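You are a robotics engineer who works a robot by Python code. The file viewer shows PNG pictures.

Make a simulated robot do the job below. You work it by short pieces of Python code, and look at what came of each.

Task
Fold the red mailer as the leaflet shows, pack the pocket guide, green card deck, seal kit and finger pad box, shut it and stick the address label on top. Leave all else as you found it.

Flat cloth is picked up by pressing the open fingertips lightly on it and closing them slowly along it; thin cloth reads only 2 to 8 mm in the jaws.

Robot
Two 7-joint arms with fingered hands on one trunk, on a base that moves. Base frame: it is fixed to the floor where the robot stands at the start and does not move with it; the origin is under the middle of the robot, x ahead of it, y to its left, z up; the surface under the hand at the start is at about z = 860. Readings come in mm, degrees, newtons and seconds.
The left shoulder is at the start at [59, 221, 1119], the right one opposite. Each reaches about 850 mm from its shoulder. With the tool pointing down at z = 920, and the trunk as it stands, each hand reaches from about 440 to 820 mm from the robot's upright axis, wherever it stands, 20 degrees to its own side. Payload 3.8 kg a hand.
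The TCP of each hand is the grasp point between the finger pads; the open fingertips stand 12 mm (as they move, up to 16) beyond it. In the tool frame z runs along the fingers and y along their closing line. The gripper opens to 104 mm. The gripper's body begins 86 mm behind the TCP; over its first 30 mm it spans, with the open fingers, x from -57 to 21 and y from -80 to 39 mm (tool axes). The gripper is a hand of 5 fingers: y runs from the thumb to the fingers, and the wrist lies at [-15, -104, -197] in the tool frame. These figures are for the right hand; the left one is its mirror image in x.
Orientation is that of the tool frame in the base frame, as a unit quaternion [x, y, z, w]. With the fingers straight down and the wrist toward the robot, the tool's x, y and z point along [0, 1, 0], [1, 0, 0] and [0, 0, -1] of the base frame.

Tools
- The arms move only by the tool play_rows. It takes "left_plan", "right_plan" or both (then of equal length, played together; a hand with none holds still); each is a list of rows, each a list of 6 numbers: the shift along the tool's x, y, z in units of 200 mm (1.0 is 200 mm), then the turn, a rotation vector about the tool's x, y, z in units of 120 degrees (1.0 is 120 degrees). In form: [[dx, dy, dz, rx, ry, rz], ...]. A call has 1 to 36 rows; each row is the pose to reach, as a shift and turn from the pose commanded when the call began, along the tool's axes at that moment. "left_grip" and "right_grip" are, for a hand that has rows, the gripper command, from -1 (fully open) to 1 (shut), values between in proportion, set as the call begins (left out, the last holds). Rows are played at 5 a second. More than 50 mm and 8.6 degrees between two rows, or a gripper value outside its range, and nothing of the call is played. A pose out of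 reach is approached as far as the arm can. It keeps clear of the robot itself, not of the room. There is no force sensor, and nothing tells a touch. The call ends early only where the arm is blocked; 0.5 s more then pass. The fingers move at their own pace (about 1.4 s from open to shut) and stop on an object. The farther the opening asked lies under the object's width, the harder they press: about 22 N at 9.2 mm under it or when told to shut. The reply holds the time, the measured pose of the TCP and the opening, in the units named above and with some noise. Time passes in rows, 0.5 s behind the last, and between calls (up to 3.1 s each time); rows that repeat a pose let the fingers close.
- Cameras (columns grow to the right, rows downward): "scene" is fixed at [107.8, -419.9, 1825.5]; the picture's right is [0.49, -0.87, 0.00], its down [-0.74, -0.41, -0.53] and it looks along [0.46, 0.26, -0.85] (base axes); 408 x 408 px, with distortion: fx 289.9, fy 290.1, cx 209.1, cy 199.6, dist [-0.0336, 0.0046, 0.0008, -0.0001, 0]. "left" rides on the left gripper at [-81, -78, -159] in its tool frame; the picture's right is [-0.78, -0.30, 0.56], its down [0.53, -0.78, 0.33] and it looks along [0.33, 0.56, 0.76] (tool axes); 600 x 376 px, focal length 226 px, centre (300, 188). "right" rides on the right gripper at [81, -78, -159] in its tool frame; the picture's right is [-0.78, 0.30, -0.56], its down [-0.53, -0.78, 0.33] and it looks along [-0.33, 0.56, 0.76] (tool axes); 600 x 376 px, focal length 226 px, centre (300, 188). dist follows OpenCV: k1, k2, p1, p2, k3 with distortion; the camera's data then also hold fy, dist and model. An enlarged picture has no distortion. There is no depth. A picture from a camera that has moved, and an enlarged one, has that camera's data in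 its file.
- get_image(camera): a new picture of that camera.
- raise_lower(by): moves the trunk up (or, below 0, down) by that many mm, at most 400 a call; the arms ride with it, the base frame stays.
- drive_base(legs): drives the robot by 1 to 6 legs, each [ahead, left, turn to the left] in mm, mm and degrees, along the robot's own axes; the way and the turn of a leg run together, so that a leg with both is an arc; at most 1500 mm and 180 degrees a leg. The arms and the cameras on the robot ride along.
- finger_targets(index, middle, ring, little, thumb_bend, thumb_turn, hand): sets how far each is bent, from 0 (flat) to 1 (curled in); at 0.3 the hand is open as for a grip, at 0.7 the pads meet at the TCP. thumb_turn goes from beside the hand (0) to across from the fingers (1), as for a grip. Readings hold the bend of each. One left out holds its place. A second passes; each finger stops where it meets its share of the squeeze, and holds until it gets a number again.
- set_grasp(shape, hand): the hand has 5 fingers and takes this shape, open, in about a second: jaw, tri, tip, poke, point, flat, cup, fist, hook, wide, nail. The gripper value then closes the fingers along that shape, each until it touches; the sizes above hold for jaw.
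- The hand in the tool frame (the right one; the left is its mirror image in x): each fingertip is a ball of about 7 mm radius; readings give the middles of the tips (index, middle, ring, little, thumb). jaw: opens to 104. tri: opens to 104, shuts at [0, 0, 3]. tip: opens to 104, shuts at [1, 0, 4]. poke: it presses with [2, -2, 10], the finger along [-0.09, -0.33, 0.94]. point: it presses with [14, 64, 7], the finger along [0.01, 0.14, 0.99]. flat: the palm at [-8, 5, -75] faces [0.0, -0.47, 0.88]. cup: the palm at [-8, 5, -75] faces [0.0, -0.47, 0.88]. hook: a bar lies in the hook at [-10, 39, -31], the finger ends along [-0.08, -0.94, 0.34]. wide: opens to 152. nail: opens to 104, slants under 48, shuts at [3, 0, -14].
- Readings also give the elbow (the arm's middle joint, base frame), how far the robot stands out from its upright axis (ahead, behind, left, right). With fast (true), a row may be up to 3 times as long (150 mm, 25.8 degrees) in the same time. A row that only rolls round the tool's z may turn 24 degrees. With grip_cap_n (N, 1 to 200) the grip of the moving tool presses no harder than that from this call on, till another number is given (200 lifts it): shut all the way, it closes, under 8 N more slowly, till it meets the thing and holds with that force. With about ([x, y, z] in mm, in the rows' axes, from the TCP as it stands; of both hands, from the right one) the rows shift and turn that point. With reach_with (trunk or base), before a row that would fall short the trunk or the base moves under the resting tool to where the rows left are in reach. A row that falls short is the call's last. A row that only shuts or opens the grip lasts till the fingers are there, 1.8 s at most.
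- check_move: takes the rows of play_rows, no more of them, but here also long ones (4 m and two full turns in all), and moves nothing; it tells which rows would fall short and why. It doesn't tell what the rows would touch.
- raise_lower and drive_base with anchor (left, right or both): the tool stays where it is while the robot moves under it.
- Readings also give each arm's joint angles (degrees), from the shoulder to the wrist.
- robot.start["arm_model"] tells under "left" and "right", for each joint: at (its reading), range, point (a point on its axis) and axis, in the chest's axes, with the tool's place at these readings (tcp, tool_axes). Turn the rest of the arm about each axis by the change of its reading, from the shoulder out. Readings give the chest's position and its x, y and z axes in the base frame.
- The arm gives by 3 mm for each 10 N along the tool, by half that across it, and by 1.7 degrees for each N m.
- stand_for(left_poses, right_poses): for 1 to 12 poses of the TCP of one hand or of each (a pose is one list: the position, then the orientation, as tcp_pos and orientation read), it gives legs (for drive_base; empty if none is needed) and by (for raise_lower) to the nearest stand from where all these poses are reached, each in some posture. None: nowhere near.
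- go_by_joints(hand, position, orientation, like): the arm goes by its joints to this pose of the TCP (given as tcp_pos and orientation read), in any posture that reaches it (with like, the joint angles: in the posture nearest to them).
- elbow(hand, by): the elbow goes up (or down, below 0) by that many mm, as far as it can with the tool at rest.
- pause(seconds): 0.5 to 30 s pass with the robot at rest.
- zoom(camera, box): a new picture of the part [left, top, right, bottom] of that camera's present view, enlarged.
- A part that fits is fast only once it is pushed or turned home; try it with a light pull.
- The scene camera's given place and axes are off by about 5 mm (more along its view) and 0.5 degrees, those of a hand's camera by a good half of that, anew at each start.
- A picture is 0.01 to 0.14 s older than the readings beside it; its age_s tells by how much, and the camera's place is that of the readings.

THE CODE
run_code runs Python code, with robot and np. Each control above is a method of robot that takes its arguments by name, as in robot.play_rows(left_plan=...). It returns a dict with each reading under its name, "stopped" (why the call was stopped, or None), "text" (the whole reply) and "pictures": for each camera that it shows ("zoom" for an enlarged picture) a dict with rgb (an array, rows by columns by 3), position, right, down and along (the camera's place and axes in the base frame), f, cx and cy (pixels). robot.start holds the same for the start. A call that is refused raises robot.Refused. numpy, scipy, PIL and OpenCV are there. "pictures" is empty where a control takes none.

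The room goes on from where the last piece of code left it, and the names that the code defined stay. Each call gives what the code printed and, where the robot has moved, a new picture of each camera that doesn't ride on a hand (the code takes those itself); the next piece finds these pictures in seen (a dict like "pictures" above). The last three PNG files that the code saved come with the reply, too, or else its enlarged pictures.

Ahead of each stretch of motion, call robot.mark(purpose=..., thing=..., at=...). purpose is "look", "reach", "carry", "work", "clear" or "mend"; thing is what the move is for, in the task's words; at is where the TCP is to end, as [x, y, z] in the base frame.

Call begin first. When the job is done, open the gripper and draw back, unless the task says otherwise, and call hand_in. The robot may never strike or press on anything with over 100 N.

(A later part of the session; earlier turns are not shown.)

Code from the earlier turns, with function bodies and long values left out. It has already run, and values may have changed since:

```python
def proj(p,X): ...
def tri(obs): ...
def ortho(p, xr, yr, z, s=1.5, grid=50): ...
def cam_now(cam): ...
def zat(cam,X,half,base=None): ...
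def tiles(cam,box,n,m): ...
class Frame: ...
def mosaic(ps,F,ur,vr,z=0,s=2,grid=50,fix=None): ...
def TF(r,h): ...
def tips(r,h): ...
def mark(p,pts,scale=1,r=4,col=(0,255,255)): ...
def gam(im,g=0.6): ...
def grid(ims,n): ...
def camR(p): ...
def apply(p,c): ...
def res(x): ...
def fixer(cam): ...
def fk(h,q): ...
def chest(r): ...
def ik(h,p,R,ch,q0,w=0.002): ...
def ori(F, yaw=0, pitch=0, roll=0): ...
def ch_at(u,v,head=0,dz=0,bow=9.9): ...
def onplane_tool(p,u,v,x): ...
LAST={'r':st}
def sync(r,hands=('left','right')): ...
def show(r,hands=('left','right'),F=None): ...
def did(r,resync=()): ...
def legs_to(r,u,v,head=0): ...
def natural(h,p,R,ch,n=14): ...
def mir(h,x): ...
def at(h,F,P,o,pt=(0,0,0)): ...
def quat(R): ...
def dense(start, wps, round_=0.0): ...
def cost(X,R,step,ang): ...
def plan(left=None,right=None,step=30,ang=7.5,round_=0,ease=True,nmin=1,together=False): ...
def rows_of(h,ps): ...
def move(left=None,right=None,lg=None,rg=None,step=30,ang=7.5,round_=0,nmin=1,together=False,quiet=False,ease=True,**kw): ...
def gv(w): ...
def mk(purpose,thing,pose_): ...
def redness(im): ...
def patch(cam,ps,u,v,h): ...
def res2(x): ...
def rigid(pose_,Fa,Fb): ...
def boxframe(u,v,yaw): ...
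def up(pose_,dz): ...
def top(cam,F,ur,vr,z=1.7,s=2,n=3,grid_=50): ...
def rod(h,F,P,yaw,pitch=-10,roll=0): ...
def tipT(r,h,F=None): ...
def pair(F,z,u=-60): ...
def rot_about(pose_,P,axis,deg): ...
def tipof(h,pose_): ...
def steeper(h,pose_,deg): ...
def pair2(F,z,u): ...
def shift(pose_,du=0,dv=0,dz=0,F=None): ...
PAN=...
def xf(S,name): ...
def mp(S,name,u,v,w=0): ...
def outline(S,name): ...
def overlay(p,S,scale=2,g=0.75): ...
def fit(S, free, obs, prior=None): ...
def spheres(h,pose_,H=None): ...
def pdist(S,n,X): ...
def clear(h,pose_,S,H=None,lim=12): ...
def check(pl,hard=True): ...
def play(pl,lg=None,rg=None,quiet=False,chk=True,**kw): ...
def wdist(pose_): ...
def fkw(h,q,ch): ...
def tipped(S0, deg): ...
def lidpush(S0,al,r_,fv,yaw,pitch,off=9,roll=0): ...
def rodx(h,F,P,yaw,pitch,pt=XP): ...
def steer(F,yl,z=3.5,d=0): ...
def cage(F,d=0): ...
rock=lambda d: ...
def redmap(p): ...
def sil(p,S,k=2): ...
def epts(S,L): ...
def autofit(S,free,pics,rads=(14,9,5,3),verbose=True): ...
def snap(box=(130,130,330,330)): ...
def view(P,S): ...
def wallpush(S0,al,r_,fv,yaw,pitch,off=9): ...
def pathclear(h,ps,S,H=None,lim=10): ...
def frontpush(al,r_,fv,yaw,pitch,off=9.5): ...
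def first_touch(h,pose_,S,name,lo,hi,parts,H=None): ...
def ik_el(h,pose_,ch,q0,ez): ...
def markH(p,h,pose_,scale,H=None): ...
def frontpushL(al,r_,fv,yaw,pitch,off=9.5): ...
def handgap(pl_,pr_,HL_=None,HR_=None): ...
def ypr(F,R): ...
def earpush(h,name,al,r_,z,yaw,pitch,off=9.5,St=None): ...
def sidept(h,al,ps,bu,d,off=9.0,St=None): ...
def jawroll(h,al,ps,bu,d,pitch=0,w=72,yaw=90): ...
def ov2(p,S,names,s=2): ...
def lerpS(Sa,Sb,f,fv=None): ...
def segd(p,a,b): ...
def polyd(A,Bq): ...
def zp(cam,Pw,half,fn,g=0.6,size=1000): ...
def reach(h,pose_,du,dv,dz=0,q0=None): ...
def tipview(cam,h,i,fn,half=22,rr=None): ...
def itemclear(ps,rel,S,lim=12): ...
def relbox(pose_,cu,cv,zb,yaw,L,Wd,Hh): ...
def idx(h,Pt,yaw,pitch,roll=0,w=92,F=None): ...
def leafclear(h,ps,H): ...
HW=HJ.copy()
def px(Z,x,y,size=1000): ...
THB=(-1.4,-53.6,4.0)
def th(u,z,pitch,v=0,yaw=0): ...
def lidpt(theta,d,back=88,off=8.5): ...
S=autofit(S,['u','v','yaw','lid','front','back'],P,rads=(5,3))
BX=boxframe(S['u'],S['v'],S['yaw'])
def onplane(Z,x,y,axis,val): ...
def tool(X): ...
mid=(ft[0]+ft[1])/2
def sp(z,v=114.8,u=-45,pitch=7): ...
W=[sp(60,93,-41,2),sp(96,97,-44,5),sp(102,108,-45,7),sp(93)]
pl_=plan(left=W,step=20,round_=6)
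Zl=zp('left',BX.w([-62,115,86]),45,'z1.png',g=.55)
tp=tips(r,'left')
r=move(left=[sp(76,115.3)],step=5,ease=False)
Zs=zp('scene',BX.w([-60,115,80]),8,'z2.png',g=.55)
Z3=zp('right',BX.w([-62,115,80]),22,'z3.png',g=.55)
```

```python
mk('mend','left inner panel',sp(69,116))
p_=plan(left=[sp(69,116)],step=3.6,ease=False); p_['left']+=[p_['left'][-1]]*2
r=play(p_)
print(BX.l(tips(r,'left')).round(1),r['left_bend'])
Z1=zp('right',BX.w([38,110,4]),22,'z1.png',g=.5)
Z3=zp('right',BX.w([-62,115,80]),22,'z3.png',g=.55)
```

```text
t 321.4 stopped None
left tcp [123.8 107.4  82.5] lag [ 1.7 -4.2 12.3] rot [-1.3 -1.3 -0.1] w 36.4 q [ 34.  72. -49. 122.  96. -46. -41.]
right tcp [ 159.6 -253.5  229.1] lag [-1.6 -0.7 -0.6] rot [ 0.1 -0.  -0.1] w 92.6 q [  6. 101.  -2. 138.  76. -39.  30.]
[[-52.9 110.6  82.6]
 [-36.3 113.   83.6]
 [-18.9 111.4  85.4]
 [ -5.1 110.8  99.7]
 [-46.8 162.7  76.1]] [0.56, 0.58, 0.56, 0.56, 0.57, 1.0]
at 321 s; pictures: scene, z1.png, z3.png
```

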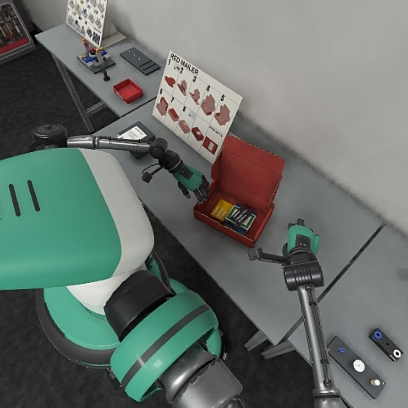

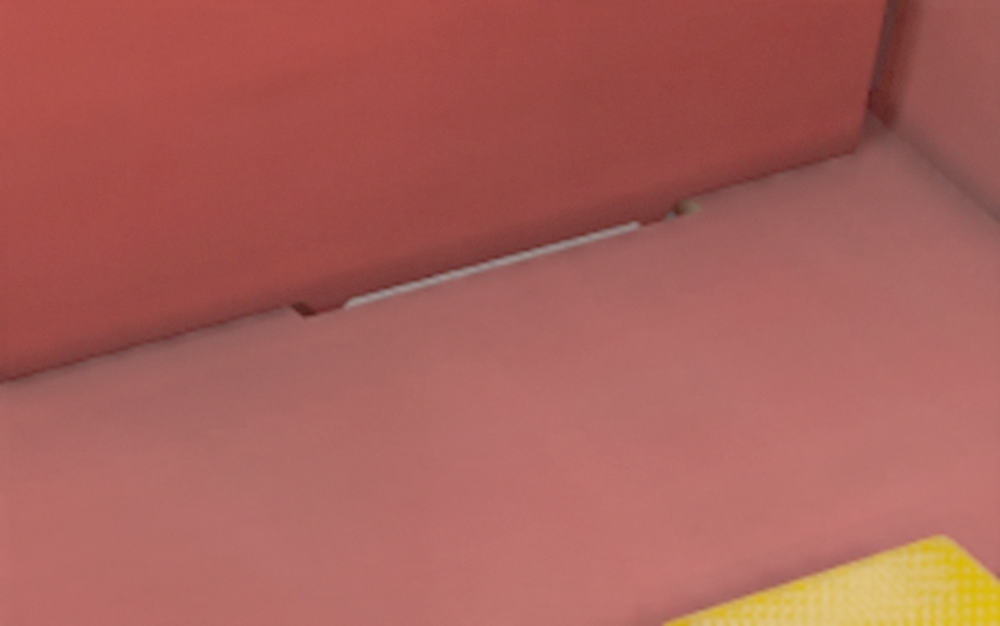

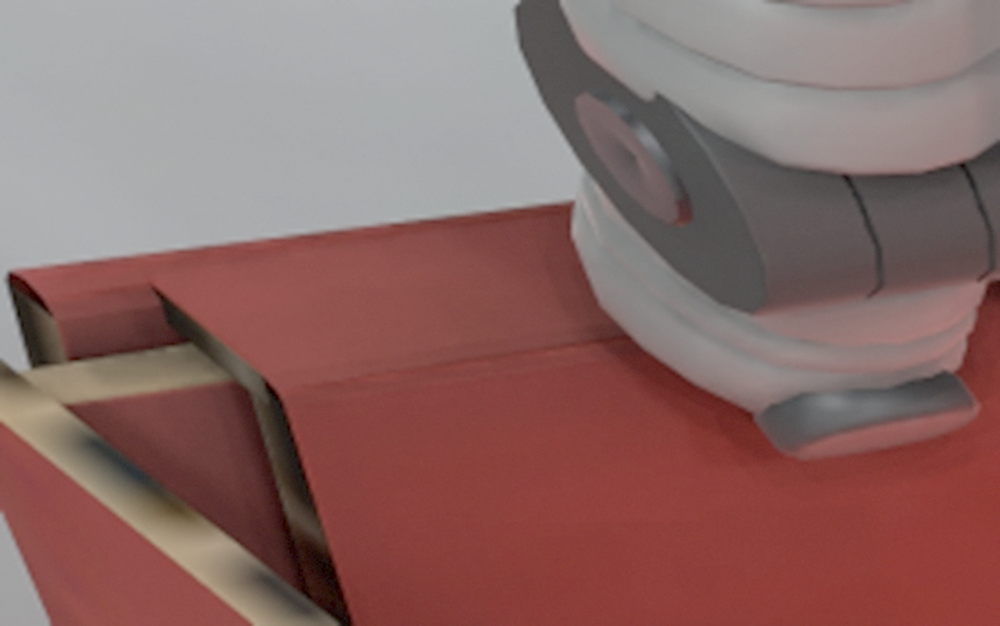

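```python
LW0=at('left',BX,[-25,205,118],(-90,0))
W=[sp(88,115.3),sp(106,119),LW0]
p_=plan(left=W,step=22,round_=5)
print([BX.l(x[0]+x[1]@mid).round() for x in p_['left']], leafclear('left',p_['left'],HW))
mk('clear','left inner panel',LW0)
r=play(p_)
Z1=zp('right',BX.w([0,110,4]),45,'z1.png',g=.5)
Z3=zp('right',BX.w([-62,115,80]),22,'z3.png',g=.55)
P=snap((140,130,340,330))
S=autofit(S,['u','v','yaw','lid','front','back'],P,rads=(5,3)); BX=boxframe(S['u'],S['v'],S['yaw'])
```

```text
[array([-45., 116.,  81.]), array([-45., 118., 101.]), array([-39., 134., 108.]), array([-32., 153., 110.]), array([-25., 172., 113.]), array([-23., 180., 114.])] 182
t 323.0 stopped None
left tcp [125.7 178.8 119.4] lag [ 0.  -0.   1.4] rot [-0.1  0.1 -0.1] w 35.5 q [ 38.  80. -44. 121. 103. -58. -44.]
right tcp [ 161.7 -252.1  227.8] lag [ 0.5  0.7 -1.9] rot [ 0.2  0.1 -0.1] w 92.6 q [  6. 101.  -2. 138.  76. -39.  30.]
n 699 med 1.27 {'u': (208.4, 0.1), 'v': (-9.2, 0.1), 'yaw': (16.6, 0.1), 'lid': (-3.2, 0.7), 'front': (85.8, 0.2), 'back': (87.4, 0.5)}
at 323 s; pictures: scene, z1.png, z3.png
```

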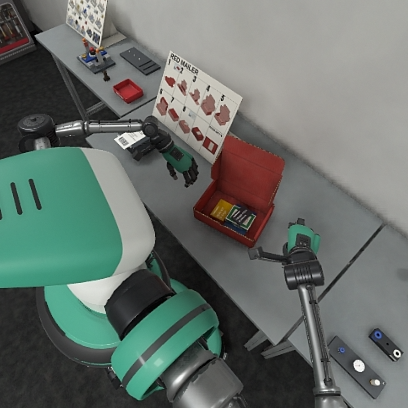

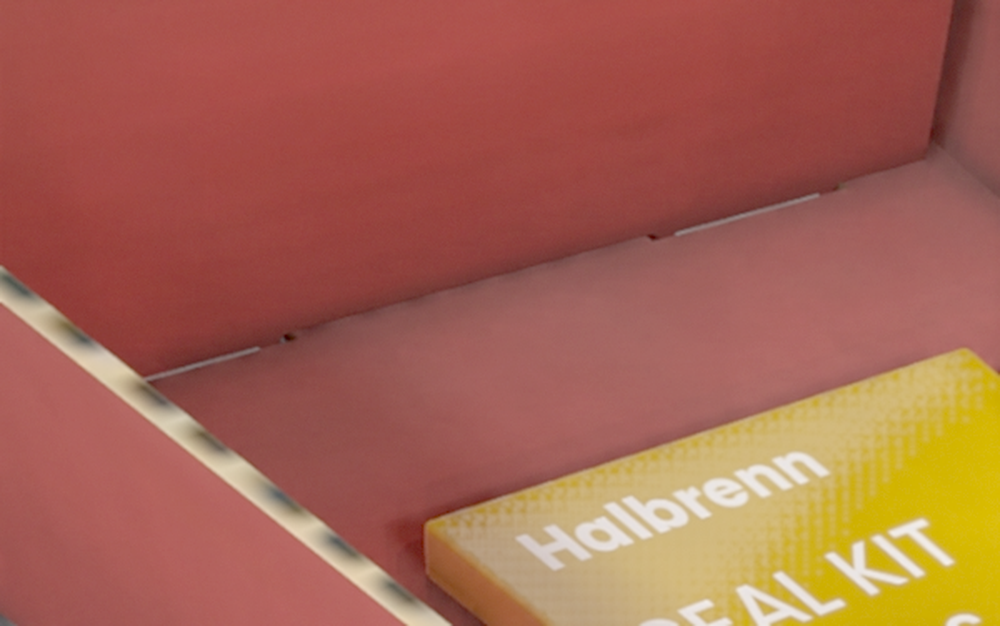

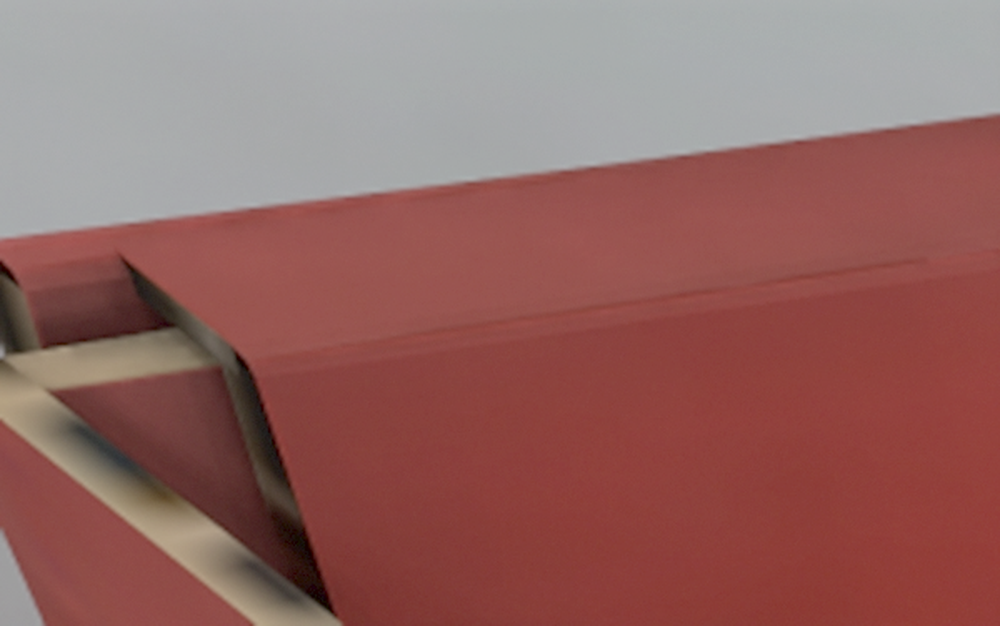

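```python
S.update(back=85,lid=-1)
S=autofit(S,['u','v','yaw','lid','tuck','flapL'],P,rads=(5,3)); BX=boxframe(S['u'],S['v'],S['yaw'])
view(P,S); print(S)
def foldpt(alpha,phi,d,hu=77.5,off=8.5):
    a,f=np.radians([alpha,phi]); C=np.array([hu-150*np.cos(a),76.5+150*np.sin(a)])
    return C+d*np.array([-np.cos(f),-np.sin(f)])+off*np.array([-np.sin(f),np.cos(f)])
APP=[th(95,318,9,-70,10),th(122,312,8),th(*(lidpt(96,58,85)+[4,0]),8)]
ARC=[th(*lidpt(t_,58,b_),p_) for t_,b_,p_ in [(85,86,9),(75,87,11),(65,88,13),(55,89,15),(45,89,18),(35,90,21),(25,90,24),(15,90,27),(5,90,29),(0,90,30)]]
FOLD=[th(*foldpt(a_,f_,d_),32) for a_,f_,d_ in [(0,20,55),(2,42,52),(5,60,50),(10,69,49),(20,71,48.5),(27,72,48.5),(27,79,48)]]
pr_=plan(right=APP+ARC+FOLD,step=30)
print(len(pr_['right']),check(pr_,hard=False))
BS=at('left',BX,[92,0,60],(-86,0,-6))
print(check(plan(left=[at('left',BX,[70,200,115],(-86,0)),at('left',BX,[105,90,95],(-86,0,-6)),BS]),hard=False))
```

```text
n 699 med 1.23 {'u': (208.4, 0.1), 'v': (-9.1, 0.1), 'yaw': (16.6, 0.1), 'lid': (1.2, 0.2), 'tuck': (-5.4, 0.8), 'flapL': (92.2, 0.5)}
{'u': 208.4, 'v': -9.1, 'yaw': 16.6, 'back': 85, 'lid': 1.2, 'tuck': -5.4, 'flapR': 92, 'flapL': 92.2, 'earBR': 91, 'earBL': 90, 'front': 85.8, 'sideR': 90, 'sideL': 90, 'tilt': 0, 'z': 0, 'roll': 0, 'earFL': 90, 'innerL': 180, 'earFR': 90, 'innerR': 180}
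31 True
True
at 323 s; pictures: scene, z1.png, z2.png, z3.png
```

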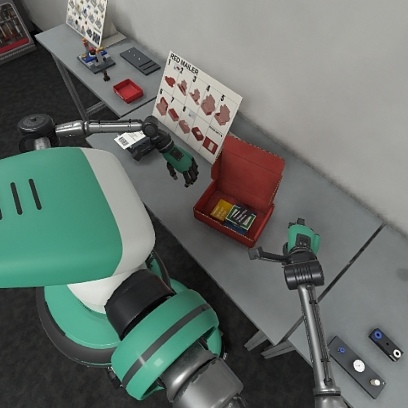

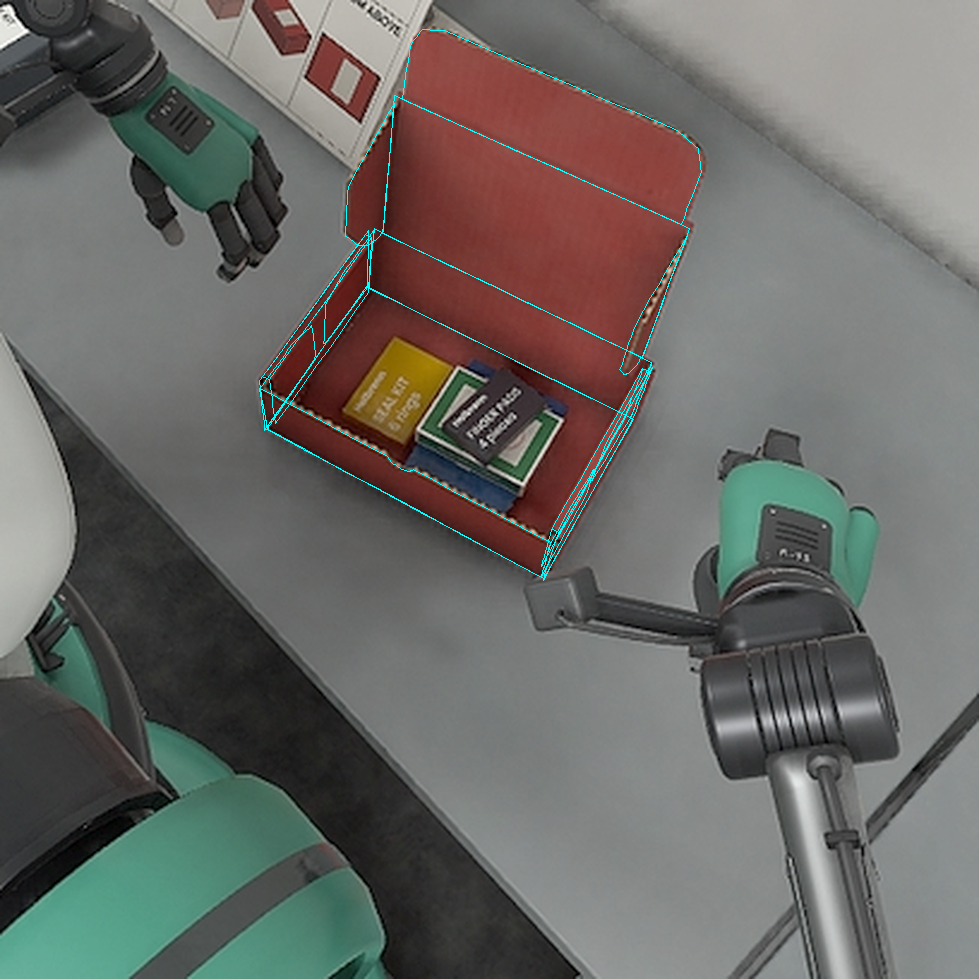

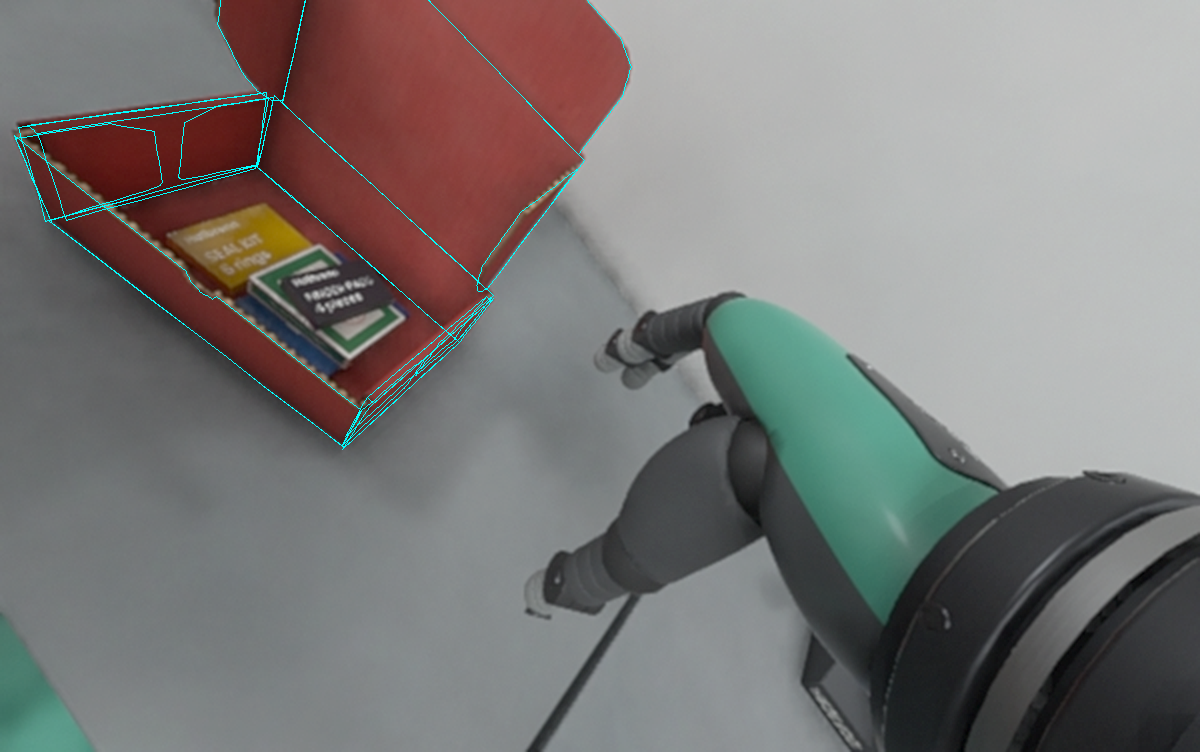

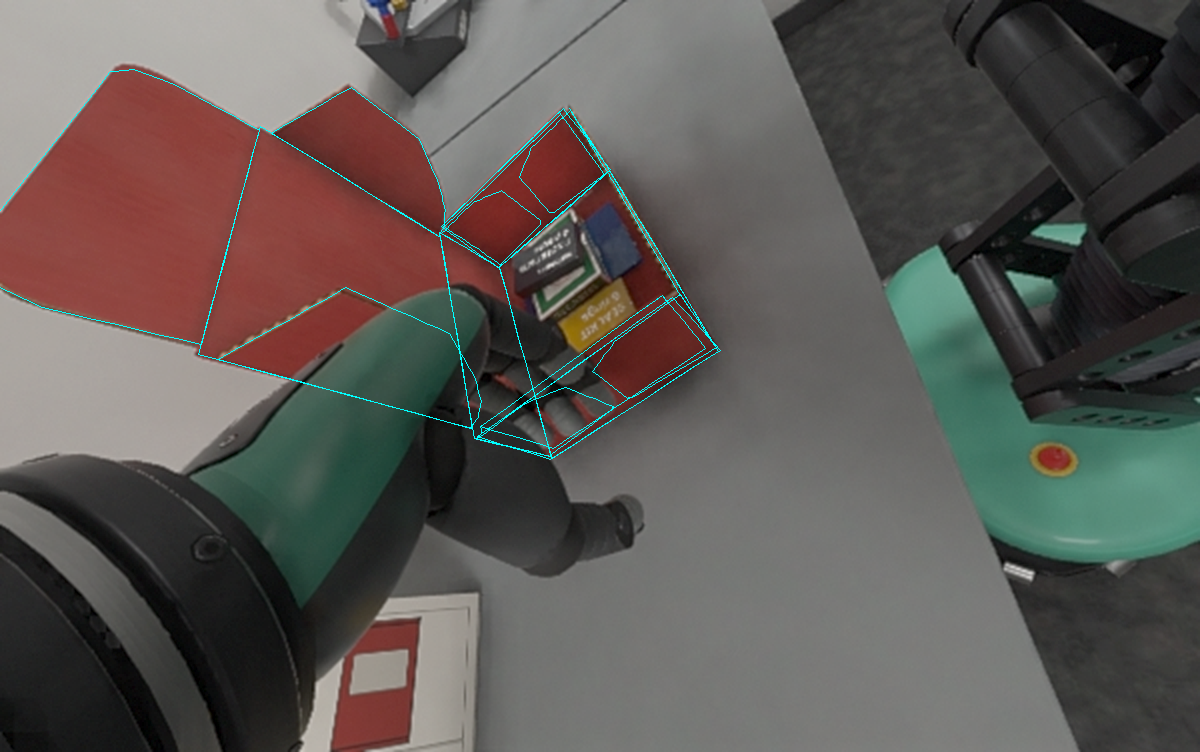

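```python
sh=[shift(p_,du=-18,F=BX) for p_ in ARC[3:]+FOLD]
print('18 mm nearer:',check(plan(right=APP+ARC[:3]+sh,step=30),hard=False))
APP=[th(60,300,10,-130,22),th(105,316,9,-45,8),th(123,310,8,-5),th(120,283,8)]
ARC1=[th(*lidpt(t_,59,b_),p_) for t_,b_,p_ in [(92,85,8),(85,86,9),(75,87,11),(65,88,13),(55,89,15),(47,89,17)]]
pa=plan(right=APP,step=34,round_=12)['right']
print(len(pa),pathclear('right',pa,S,HW,lim=15),leafclear('right',pa,HW))
for p_ in pa: print(BX.l(p_[0]+p_[1]@np.array(THB)).round(),clear('right',p_,S,HW,lim=15))
print(LAST['r']['right_fingertips'])
```

```text
18 mm nearer: True
14 {'tuck': (1.7, 18, 13)} 151
[-149. -225.  223.] {}
[-121. -212.  233.] {}
[ -94. -200.  243.] {}
[ -66. -187.  253.] {}
[ -39. -175.  263.] {}
[ -11. -162.  274.] {}
[  16. -150.  284.] {'tuck': (11.9, 0)}
[  44. -137.  294.] {}
[  67. -116.  303.] {}
[ 83. -86. 308.] {}
[ 99. -55. 314.] {'tuck': (12.8, 17)}
[114. -24. 313.] {'tuck': (12.9, 17)}
[121.  -2. 296.] {'tuck': (8.1, 17)}
[120.  -0. 283.] {'tuck': (1.7, 18)}
[[9.6, 53.4, 3.8], [-7.6, 52.9, 4.5], [-24.3, -7.0, -55.4], [-37.5, -8.3, -62.0], [-1.4, -53.6, 4.0]]
at 323 s; pictures: scene
```

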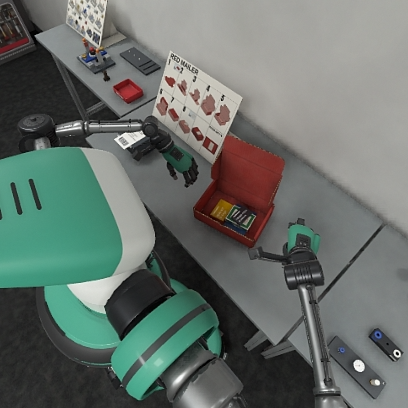

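```python
APP=[th(52,312,10,-132,22),th(105,320,9,-45,8),th(123,310,8,-5),th(120,283,8)]
pa=plan(right=APP,step=36,round_=12)
print(pathclear('right',pa['right'][:-1],S,HW,lim=15))
mk('reach','lid',APP[-1]); r=play(pa,quiet=True)
mk('work','lid',ARC1[-1]); r=move(right=ARC1,step=24)
P=snap((130,120,340,330))
S2=dict(S); S2.update(back=88,lid=42,tuck=4)
S2=autofit(S2,['u','v','yaw','lid','tuck','back'],P,rads=(12,8,5,3)); view(P,S2); print(S2)
```

```text
{'tuck': (8.4, 17, 11)}
t 329.8 stopped None
left tcp [126.6 178.  118.3] lag [ 0.9 -0.8  0.3] rot [-0.1  0.1 -0.1] w 35.5 q [ 42.  81. -50. 121. 104. -57. -44.]
right tcp [201.5 -10.5 253.1] lag [ 1.1 -0.5 -1.2] rot [-0.1  0.1 -0.2] w 92.0 q [ 82.  31. -76. 125.  35. -86.  72.]
n 596 med 0.95 {'u': (208.3, 0.1), 'v': (-10.5, 0.2), 'yaw': (16.5, 0.1), 'lid': (44.0, 0.2), 'tuck': (5.2, 0.5), 'back': (88.4, 0.1)}
{'u': 208.3, 'v': -10.5, 'yaw': 16.5, 'back': 88.4, 'lid': 44.0, 'tuck': 5.2, 'flapR': 92, 'flapL': 92.2, 'earBR': 91, 'earBL': 90, 'front': 85.8, 'sideR': 90, 'sideL': 90, 'tilt': 0, 'z': 0, 'roll': 0, 'earFL': 90, 'innerL': 180, 'earFR': 90, 'innerR': 180}
at 330 s; pictures: scene, z1.png, z2.png, z3.png
```

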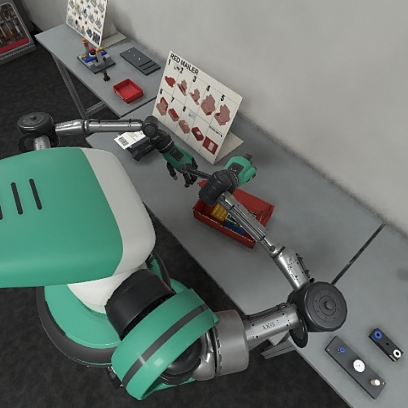

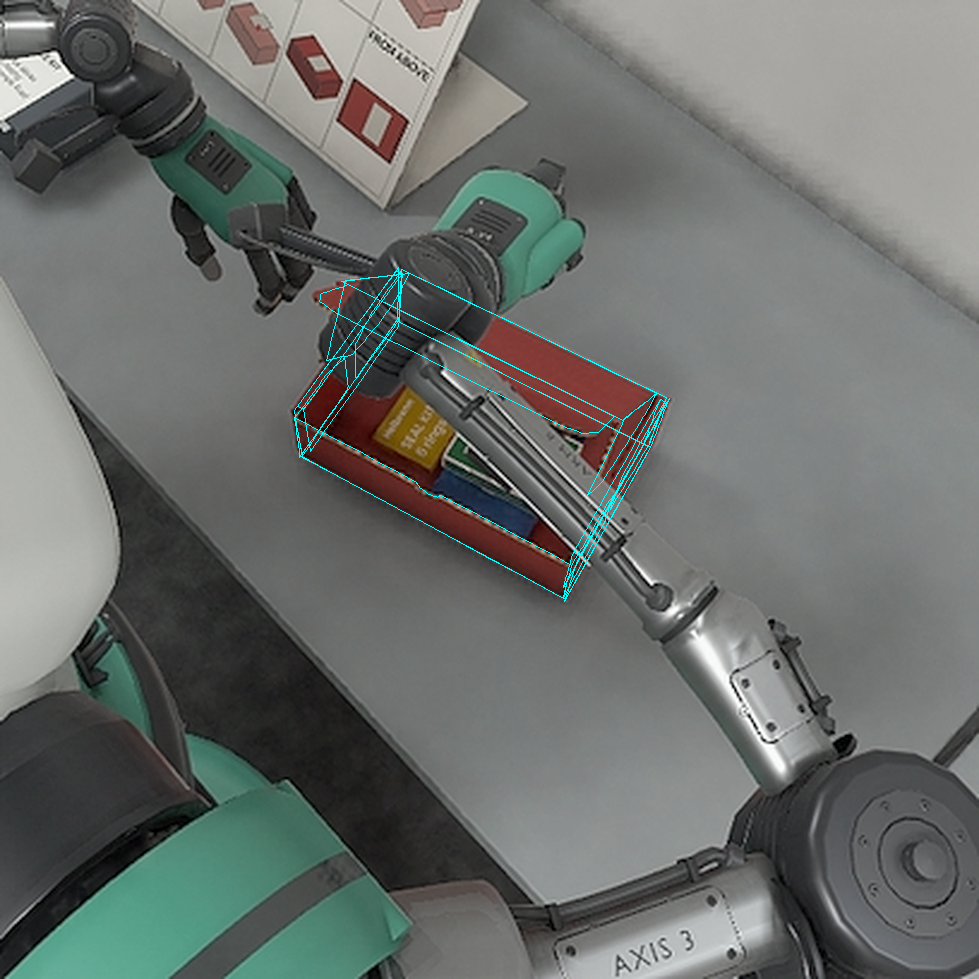

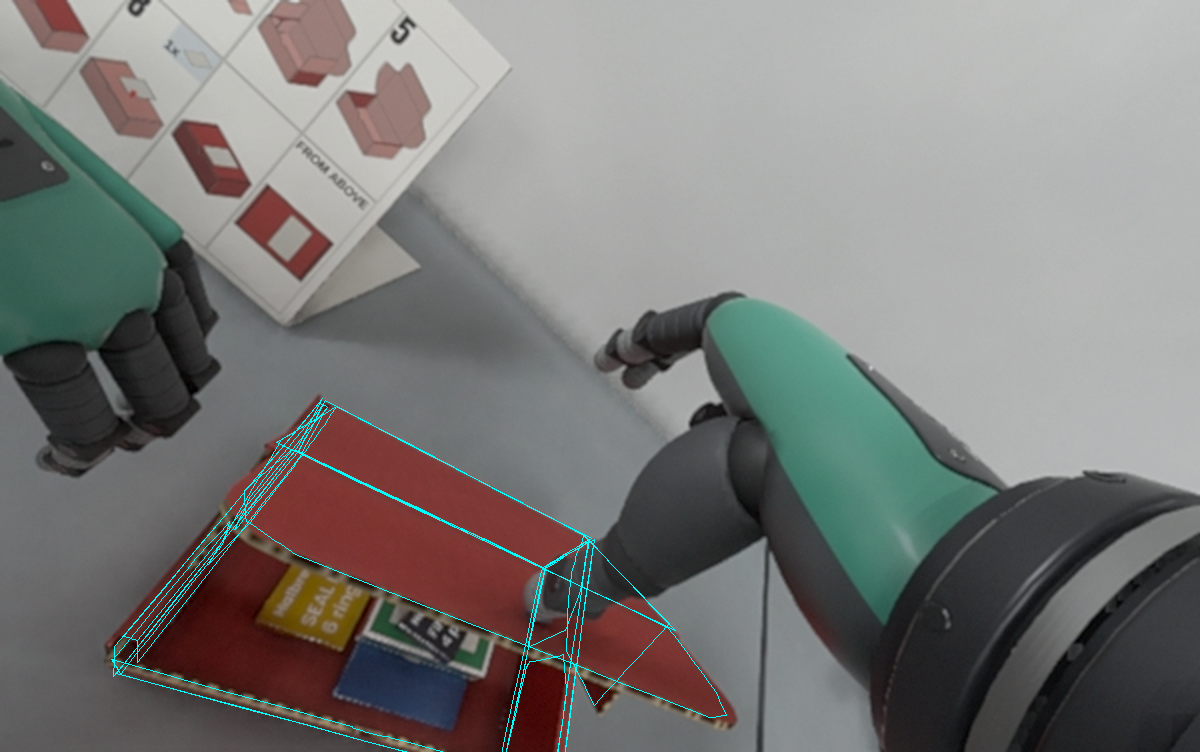

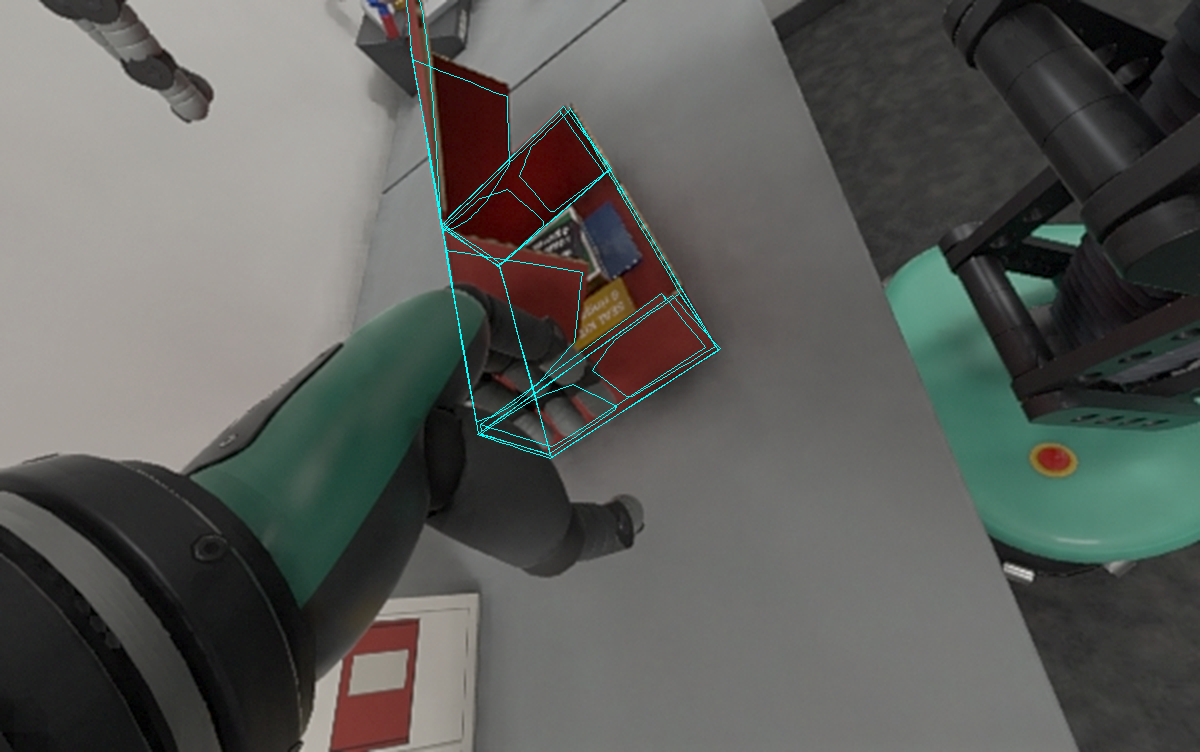

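```python
Z1=zp('left',BX.w([10,-110,90]),50,'z1.png',g=.45)
Z2=zp('right',BX.w([10,112,90]),60,'z2.png',g=.5)
Z3=zp('scene',BX.w([20,-112,90]),18,'z3.png',g=.5)
```

```text
at 330 s; pictures: z1.png, z2.png, z3.png
```

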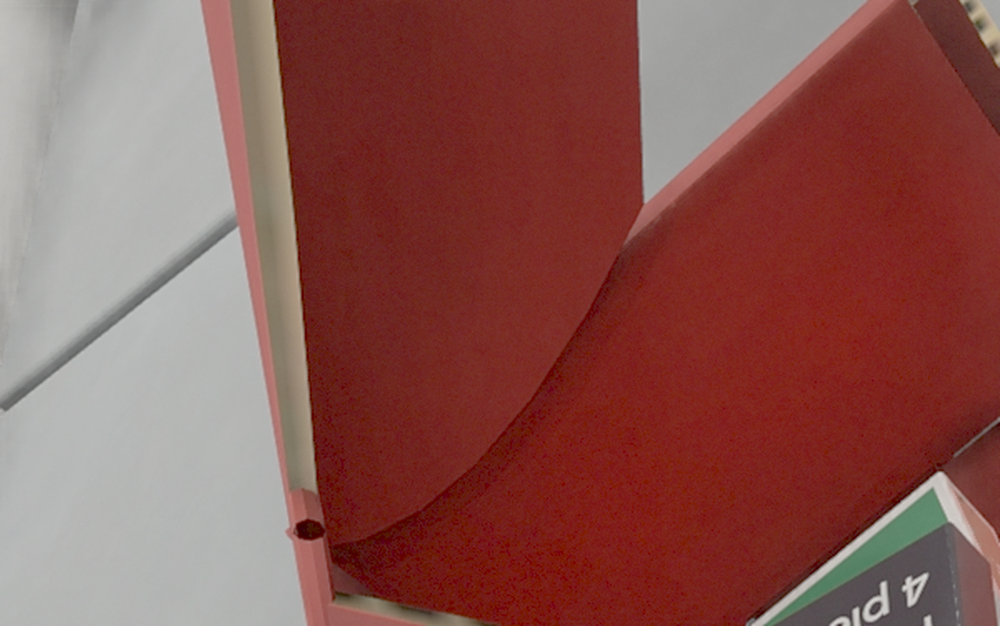

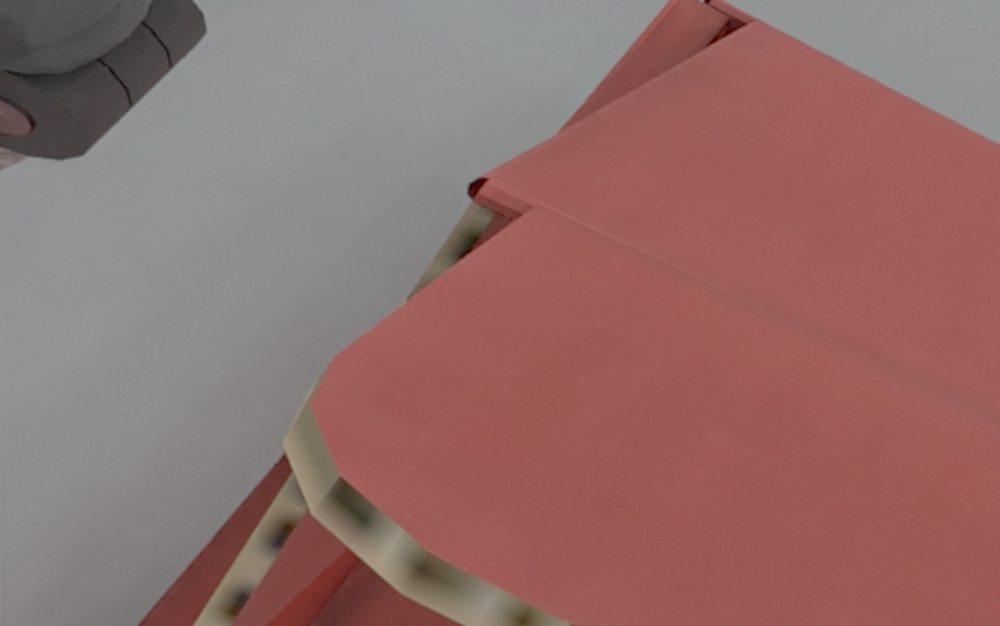

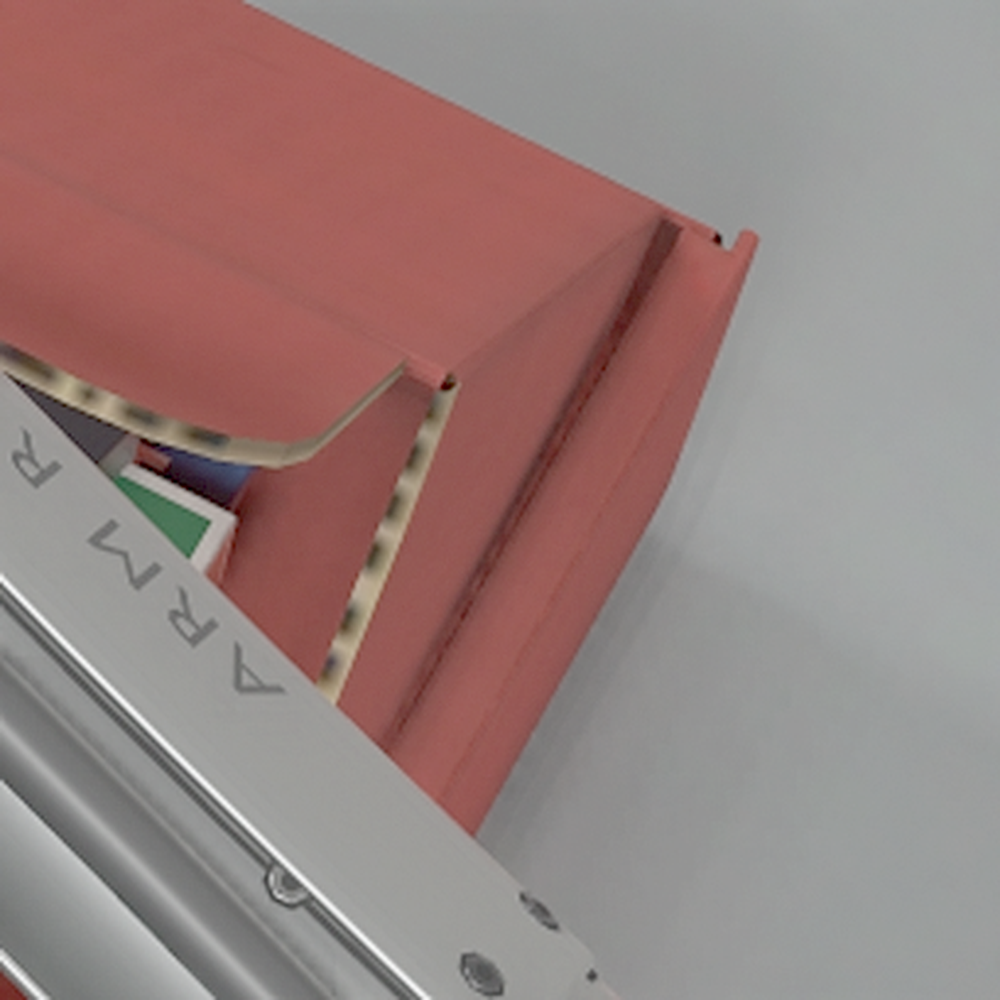

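```python
Za=zp('left',BX.w([-10,112,100]),60,'z1.png',g=.5)
Zb=zp('right',BX.w([-30,112,100]),45,'z2.png',g=.45)
Zc=zp('scene',BX.w([-10,112,120]),18,'z3.png',g=.5)
```

```text
at 330 s; pictures: z1.png, z2.png, z3.png
```

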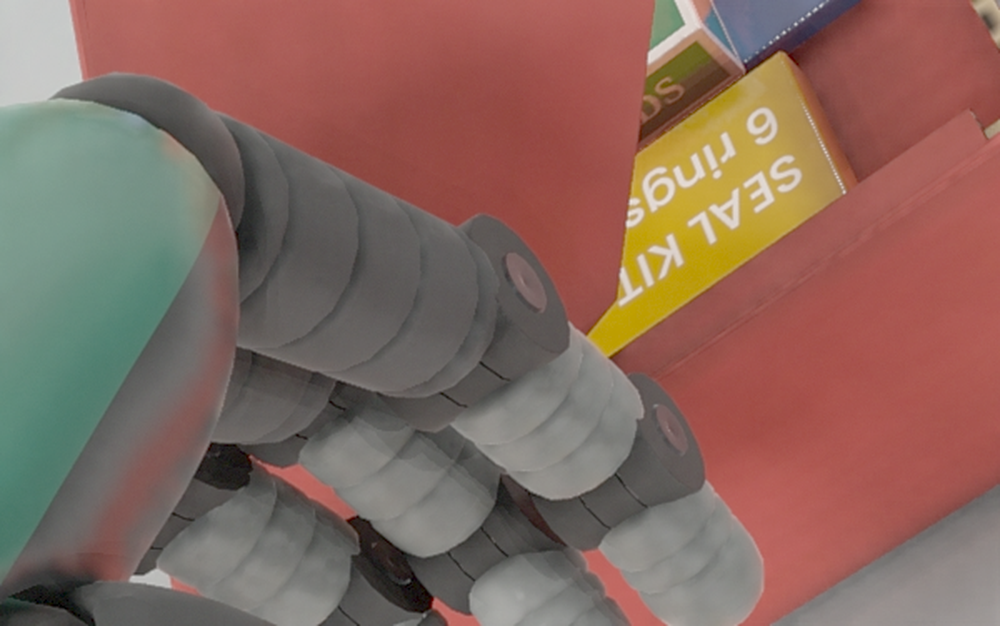

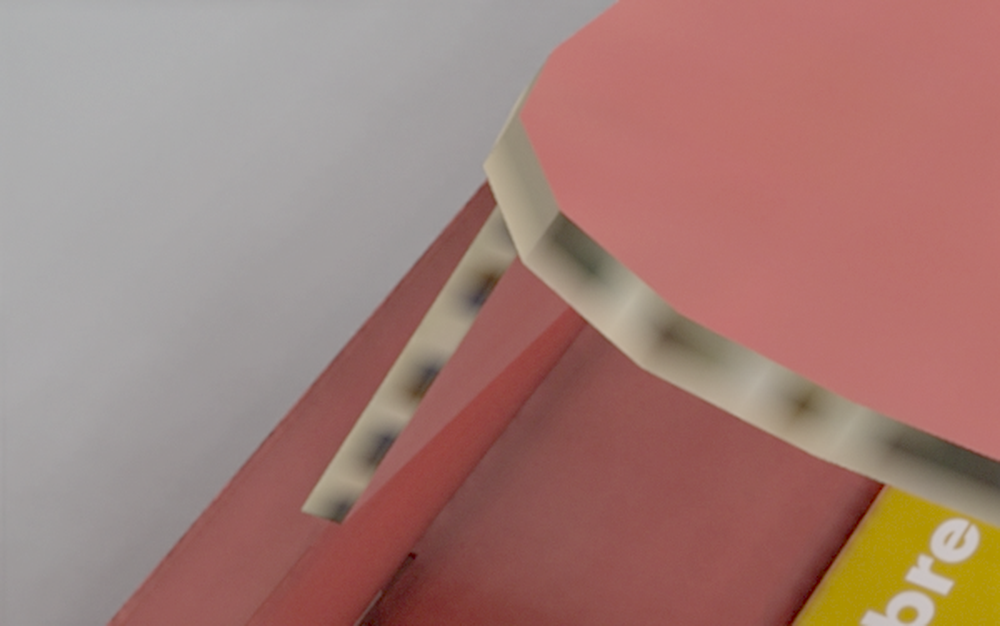

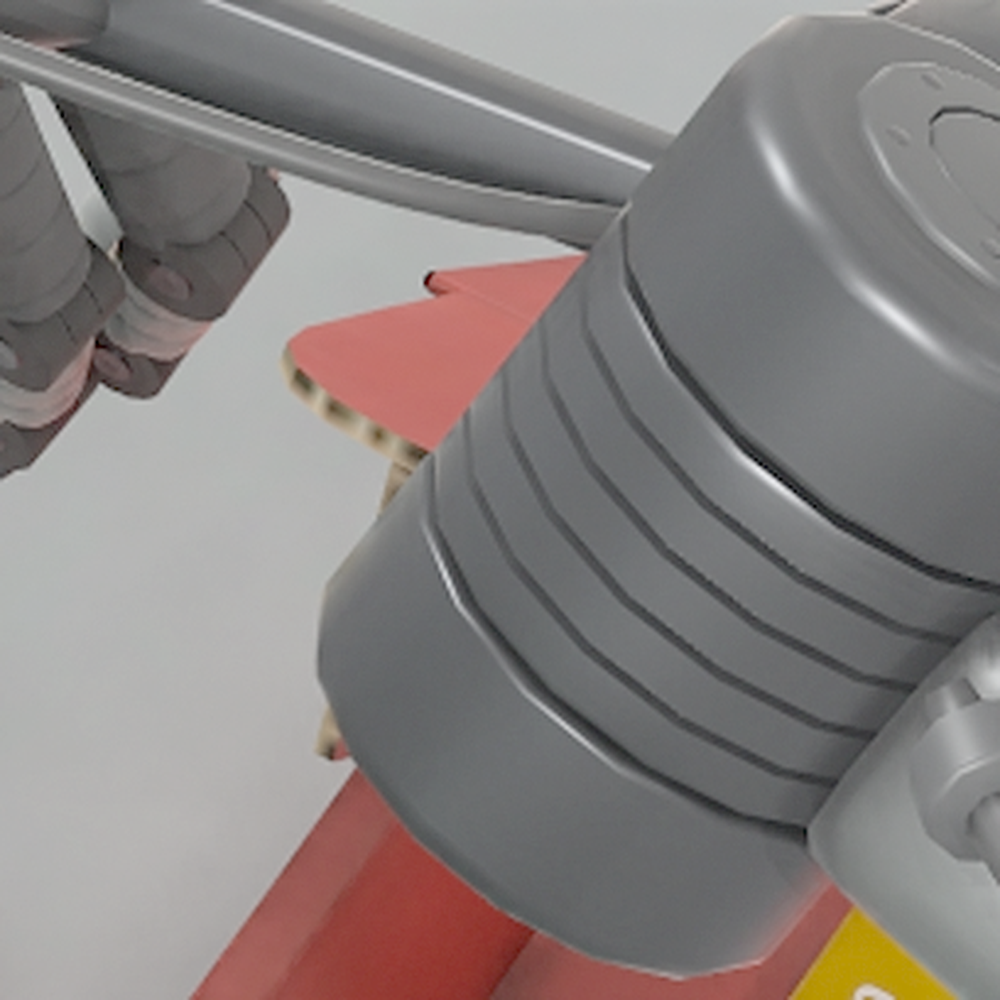

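```python
def T3(*obs):
    X,e=tri([(Z,*px(Z,x,y)) for Z,x,y in obs]); return BX.l(X).round(1),np.round(e,1)
print('flapL tip',T3((Zb,322,516),(Zc,328,752)))
print('lid FL',T3((Z2,478,188),(Zc,430,281)))
print('lid FR',T3((Z1,308,530),(Z3,448,381)))
for z in (78,80): print('wall inner edge',onplane(Zb,250,620,2,z).round(1),onplane(Zb,318,540,2,z).round(1), 'outer', onplane(Zb,110,620,2,z).round(1))
for z in (112,116,120,124): print(z,onplane(Zb,303,510,2,z).round(1),onplane(Zb,342,522,2,z).round(1))
for v in (108,110,112): print(v,onplane(Za,617,297,1,v).round(1))
print(BX.l(mp(S2,'flapL',272,175.8)).round(1),BX.l(mp(S2,'flapL',218,175.8)).round(1),BX.l(mp(S2,'lid',302,110.3)).round(1),BX.l(mp(S2,'tuck',371.5,82)).round(1))
print('thumb',BX.l(tips(r,'right')[4]).round(1))
```

```text
flapL tip (array([-54.9, 110. , 123.5]), array([0.5, 0.5]))
lid FL (array([-25.6, 110.8, 188. ]), array([0., 0.]))
lid FR (array([ 48.3, -96.6,  87. ]), array([12.7, 12.7]))
wall inner edge [-51.8 114.2  78. ] [-44.6 114.   78. ] outer [-55.  122.7  78. ]
wall inner edge [-52.3 114.   80. ] [-45.2 113.8  80. ] outer [-55.4 122.5  80. ]
112 [-52.1 112.9 112. ] [-52.  110.1 112. ]
116 [-53.2 112.4 116. ] [-53.1 109.7 116. ]
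120 [-54.3 112.  120. ] [-54.2 109.3 120. ]
124 [-55.4 111.6 124. ] [-55.3 108.9 124. ]
108 [-20.4 108.   84. ]
110 [-21.4 110.   86.2]
112 [-22.3 112.   88.4]
[-50.5 106.6 120.7] [-14.1 106.5  80.8] [-22.4 109.  186.9] [-73.7  80.8 233.8]
thumb [-58.8   0.3 233.6]
at 330 s; pictures: none, as the robot has not moved
```

```python
S.update(u=208.3,v=-10,yaw=16.5); BX=boxframe(S['u'],S['v'],S['yaw'])
ARC2=[th(*lidpt(t_,59.5,90,9),p_) for t_,p_ in [(38,20),(28,23),(18,26),(9,29),(1,31)]]
BS=at('left',BX,[90,0,60],(-86,0,-6))
LWp=[at('left',BX,[45,190,135],(-88,0,-2)),at('left',BX,[92,95,125],(-86,0,-5)),at('left',BX,[103,15,95],(-86,0,-6)),at('left',BX,[98,0,64],(-86,0,-6)),BS]
pr=plan(right=ARC2,step=22)['right']; pl2=plan(left=LWp,step=30,round_=15)['left']
print(len(pr),len(pl2))
n=len(pl2); prr=(pr+[pr[-1]]*n)[:n]
print(check({'left':pl2,'right':prr},hard=False),leafclear('left',pl2,HW))
for a,b in zip(pl2,prr):
    tt=BX.l(b[0]+b[1]@np.array(THB)); ang=np.degrees(np.arctan2(tt[2]-76.2,77-tt[0]))-2.5
    Sx=dict(S); Sx.update(back=90,lid=90-ang-3,tuck=7)
    print(BX.l(a[0]).round(),round(ang),clear('left',a,Sx,HW,lim=14),handgap(a,b,HW,HW))
for f in FOLD: print(handgap(BS,f,HW,HW),end=' ')
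```

```text
9 12
True 79
[-10. 201. 122.] 44 {} 148.0
[ 17. 196. 128.] 38 {} 139.0
[ 42. 188. 134.] 32 {} 126.0
[ 57. 165. 132.] 27 {} 112.0
[ 70. 140. 130.] 21 {} 105.0
[ 82. 116. 127.] 15 {} 106.0
[ 92.  90. 123.] 9 {} 115.0
[ 96.  65. 114.] 3 {} 120.0
[100.  39. 104.] 1 {} 122.0
[102.  15.  91.] 1 {} 118.0
[98.  2. 67.] 1 {'back': (8.1, 17), 'lid': (9.6, 18)} 95.0
[90.  0. 60.] 1 {'back': (0.5, 17), 'lid': (0.8, 18)} 85.0
95.0 97.0 85.0 75.0 65.0 54.0 52.0
at 330 s; pictures: scene
```

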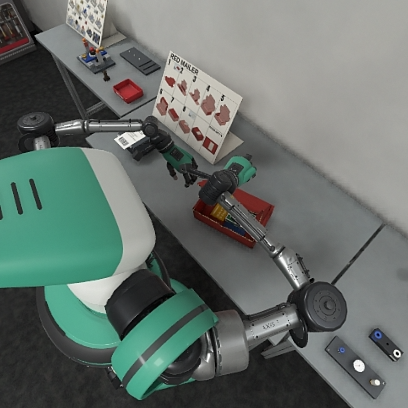

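```python
pl2=plan(left=LWp[:-1],step=30,round_=15)['left']+[BS]
n=len(pl2); prr=(pr+[pr[-1]]*n)[:n]
mk('work','lid',ARC2[-1])
r=play({'left':pl2,'right':prr},lg=gv(92))
print(BX.l(tips(r,'left')).round(1)); print(BX.l(tips(r,'right')).round(1))
P=snap((150,150,310,310))
PAN['lid']=('back',(152,0),(0,-1,0),[(152,-110.3),(304.5,-110.3),(304.5,110.3),(152,110.3)])
PAN['tuck']=('lid',(304.5,0),(0,-1,0),[(x+2.5,y) for x,y in [(302,-104.3),(349,-104.3),(365,-97.5),(371.5,-82),(371.5,82),(365,97.5),(349,104.3),(302,104.3)]])
S2=dict(S); S2.update(back=90,lid=87,tuck=7)
S2=autofit(S2,['u','v','yaw','lid','tuck','back','front'],P,rads=(9,5,3)); view(P,S2); print(S2)
```

```text
t 332.7 stopped None
left tcp [294.5  16.4  60.4] lag [-0.1  0.8  0.4] rot [-0.1  0.4 -0.1] w 93.8 q [ 59.  28. -58.  73.  85. -67. -37.]
right tcp [124.4 -33.6 119.2] lag [ 1.3  0.2 -0.7] rot [-0.2  0.   0.2] w 93.2 q [  65.   39. -102.  138.  -15.  -85.   91.]
[[ 87.4 -52.5  56.8]
 [103.  -51.7  55.3]
 [121.6 -50.4  56.6]
 [138.  -48.9  71.7]
 [ 86.3  54.3  57.5]]
[[ -39.4   11.   143.3]
 [ -39.4   -6.2  142.6]
 [-121.5  -23.   163.2]
 [-126.   -36.2  168.3]
 [-132.5    0.6   87.7]]
n 373 med 1.61 {'u': (208.1, 0.5), 'v': (-10.0, 0.3), 'yaw': (15.9, 0.1), 'lid': (84.8, 0.6), 'tuck': (21.3, 3.4), 'back': (90.4, 0.5), 'front': (81.3, 1.2)}
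{'u': 208.1, 'v': -10.0, 'yaw': 15.9, 'back': 90.4, 'lid': 84.8, 'tuck': 21.3, 'flapR': 92, 'flapL': 92.2, 'earBR': 91, 'earBL': 90, 'front': 81.3, 'sideR': 90, 'sideL': 90, 'tilt': 0, 'z': 0, 'roll': 0, 'earFL': 90, 'innerL': 180, 'earFR': 90, 'innerR': 180}
at 333 s; pictures: scene, z1.png, z2.png, z3.png
```

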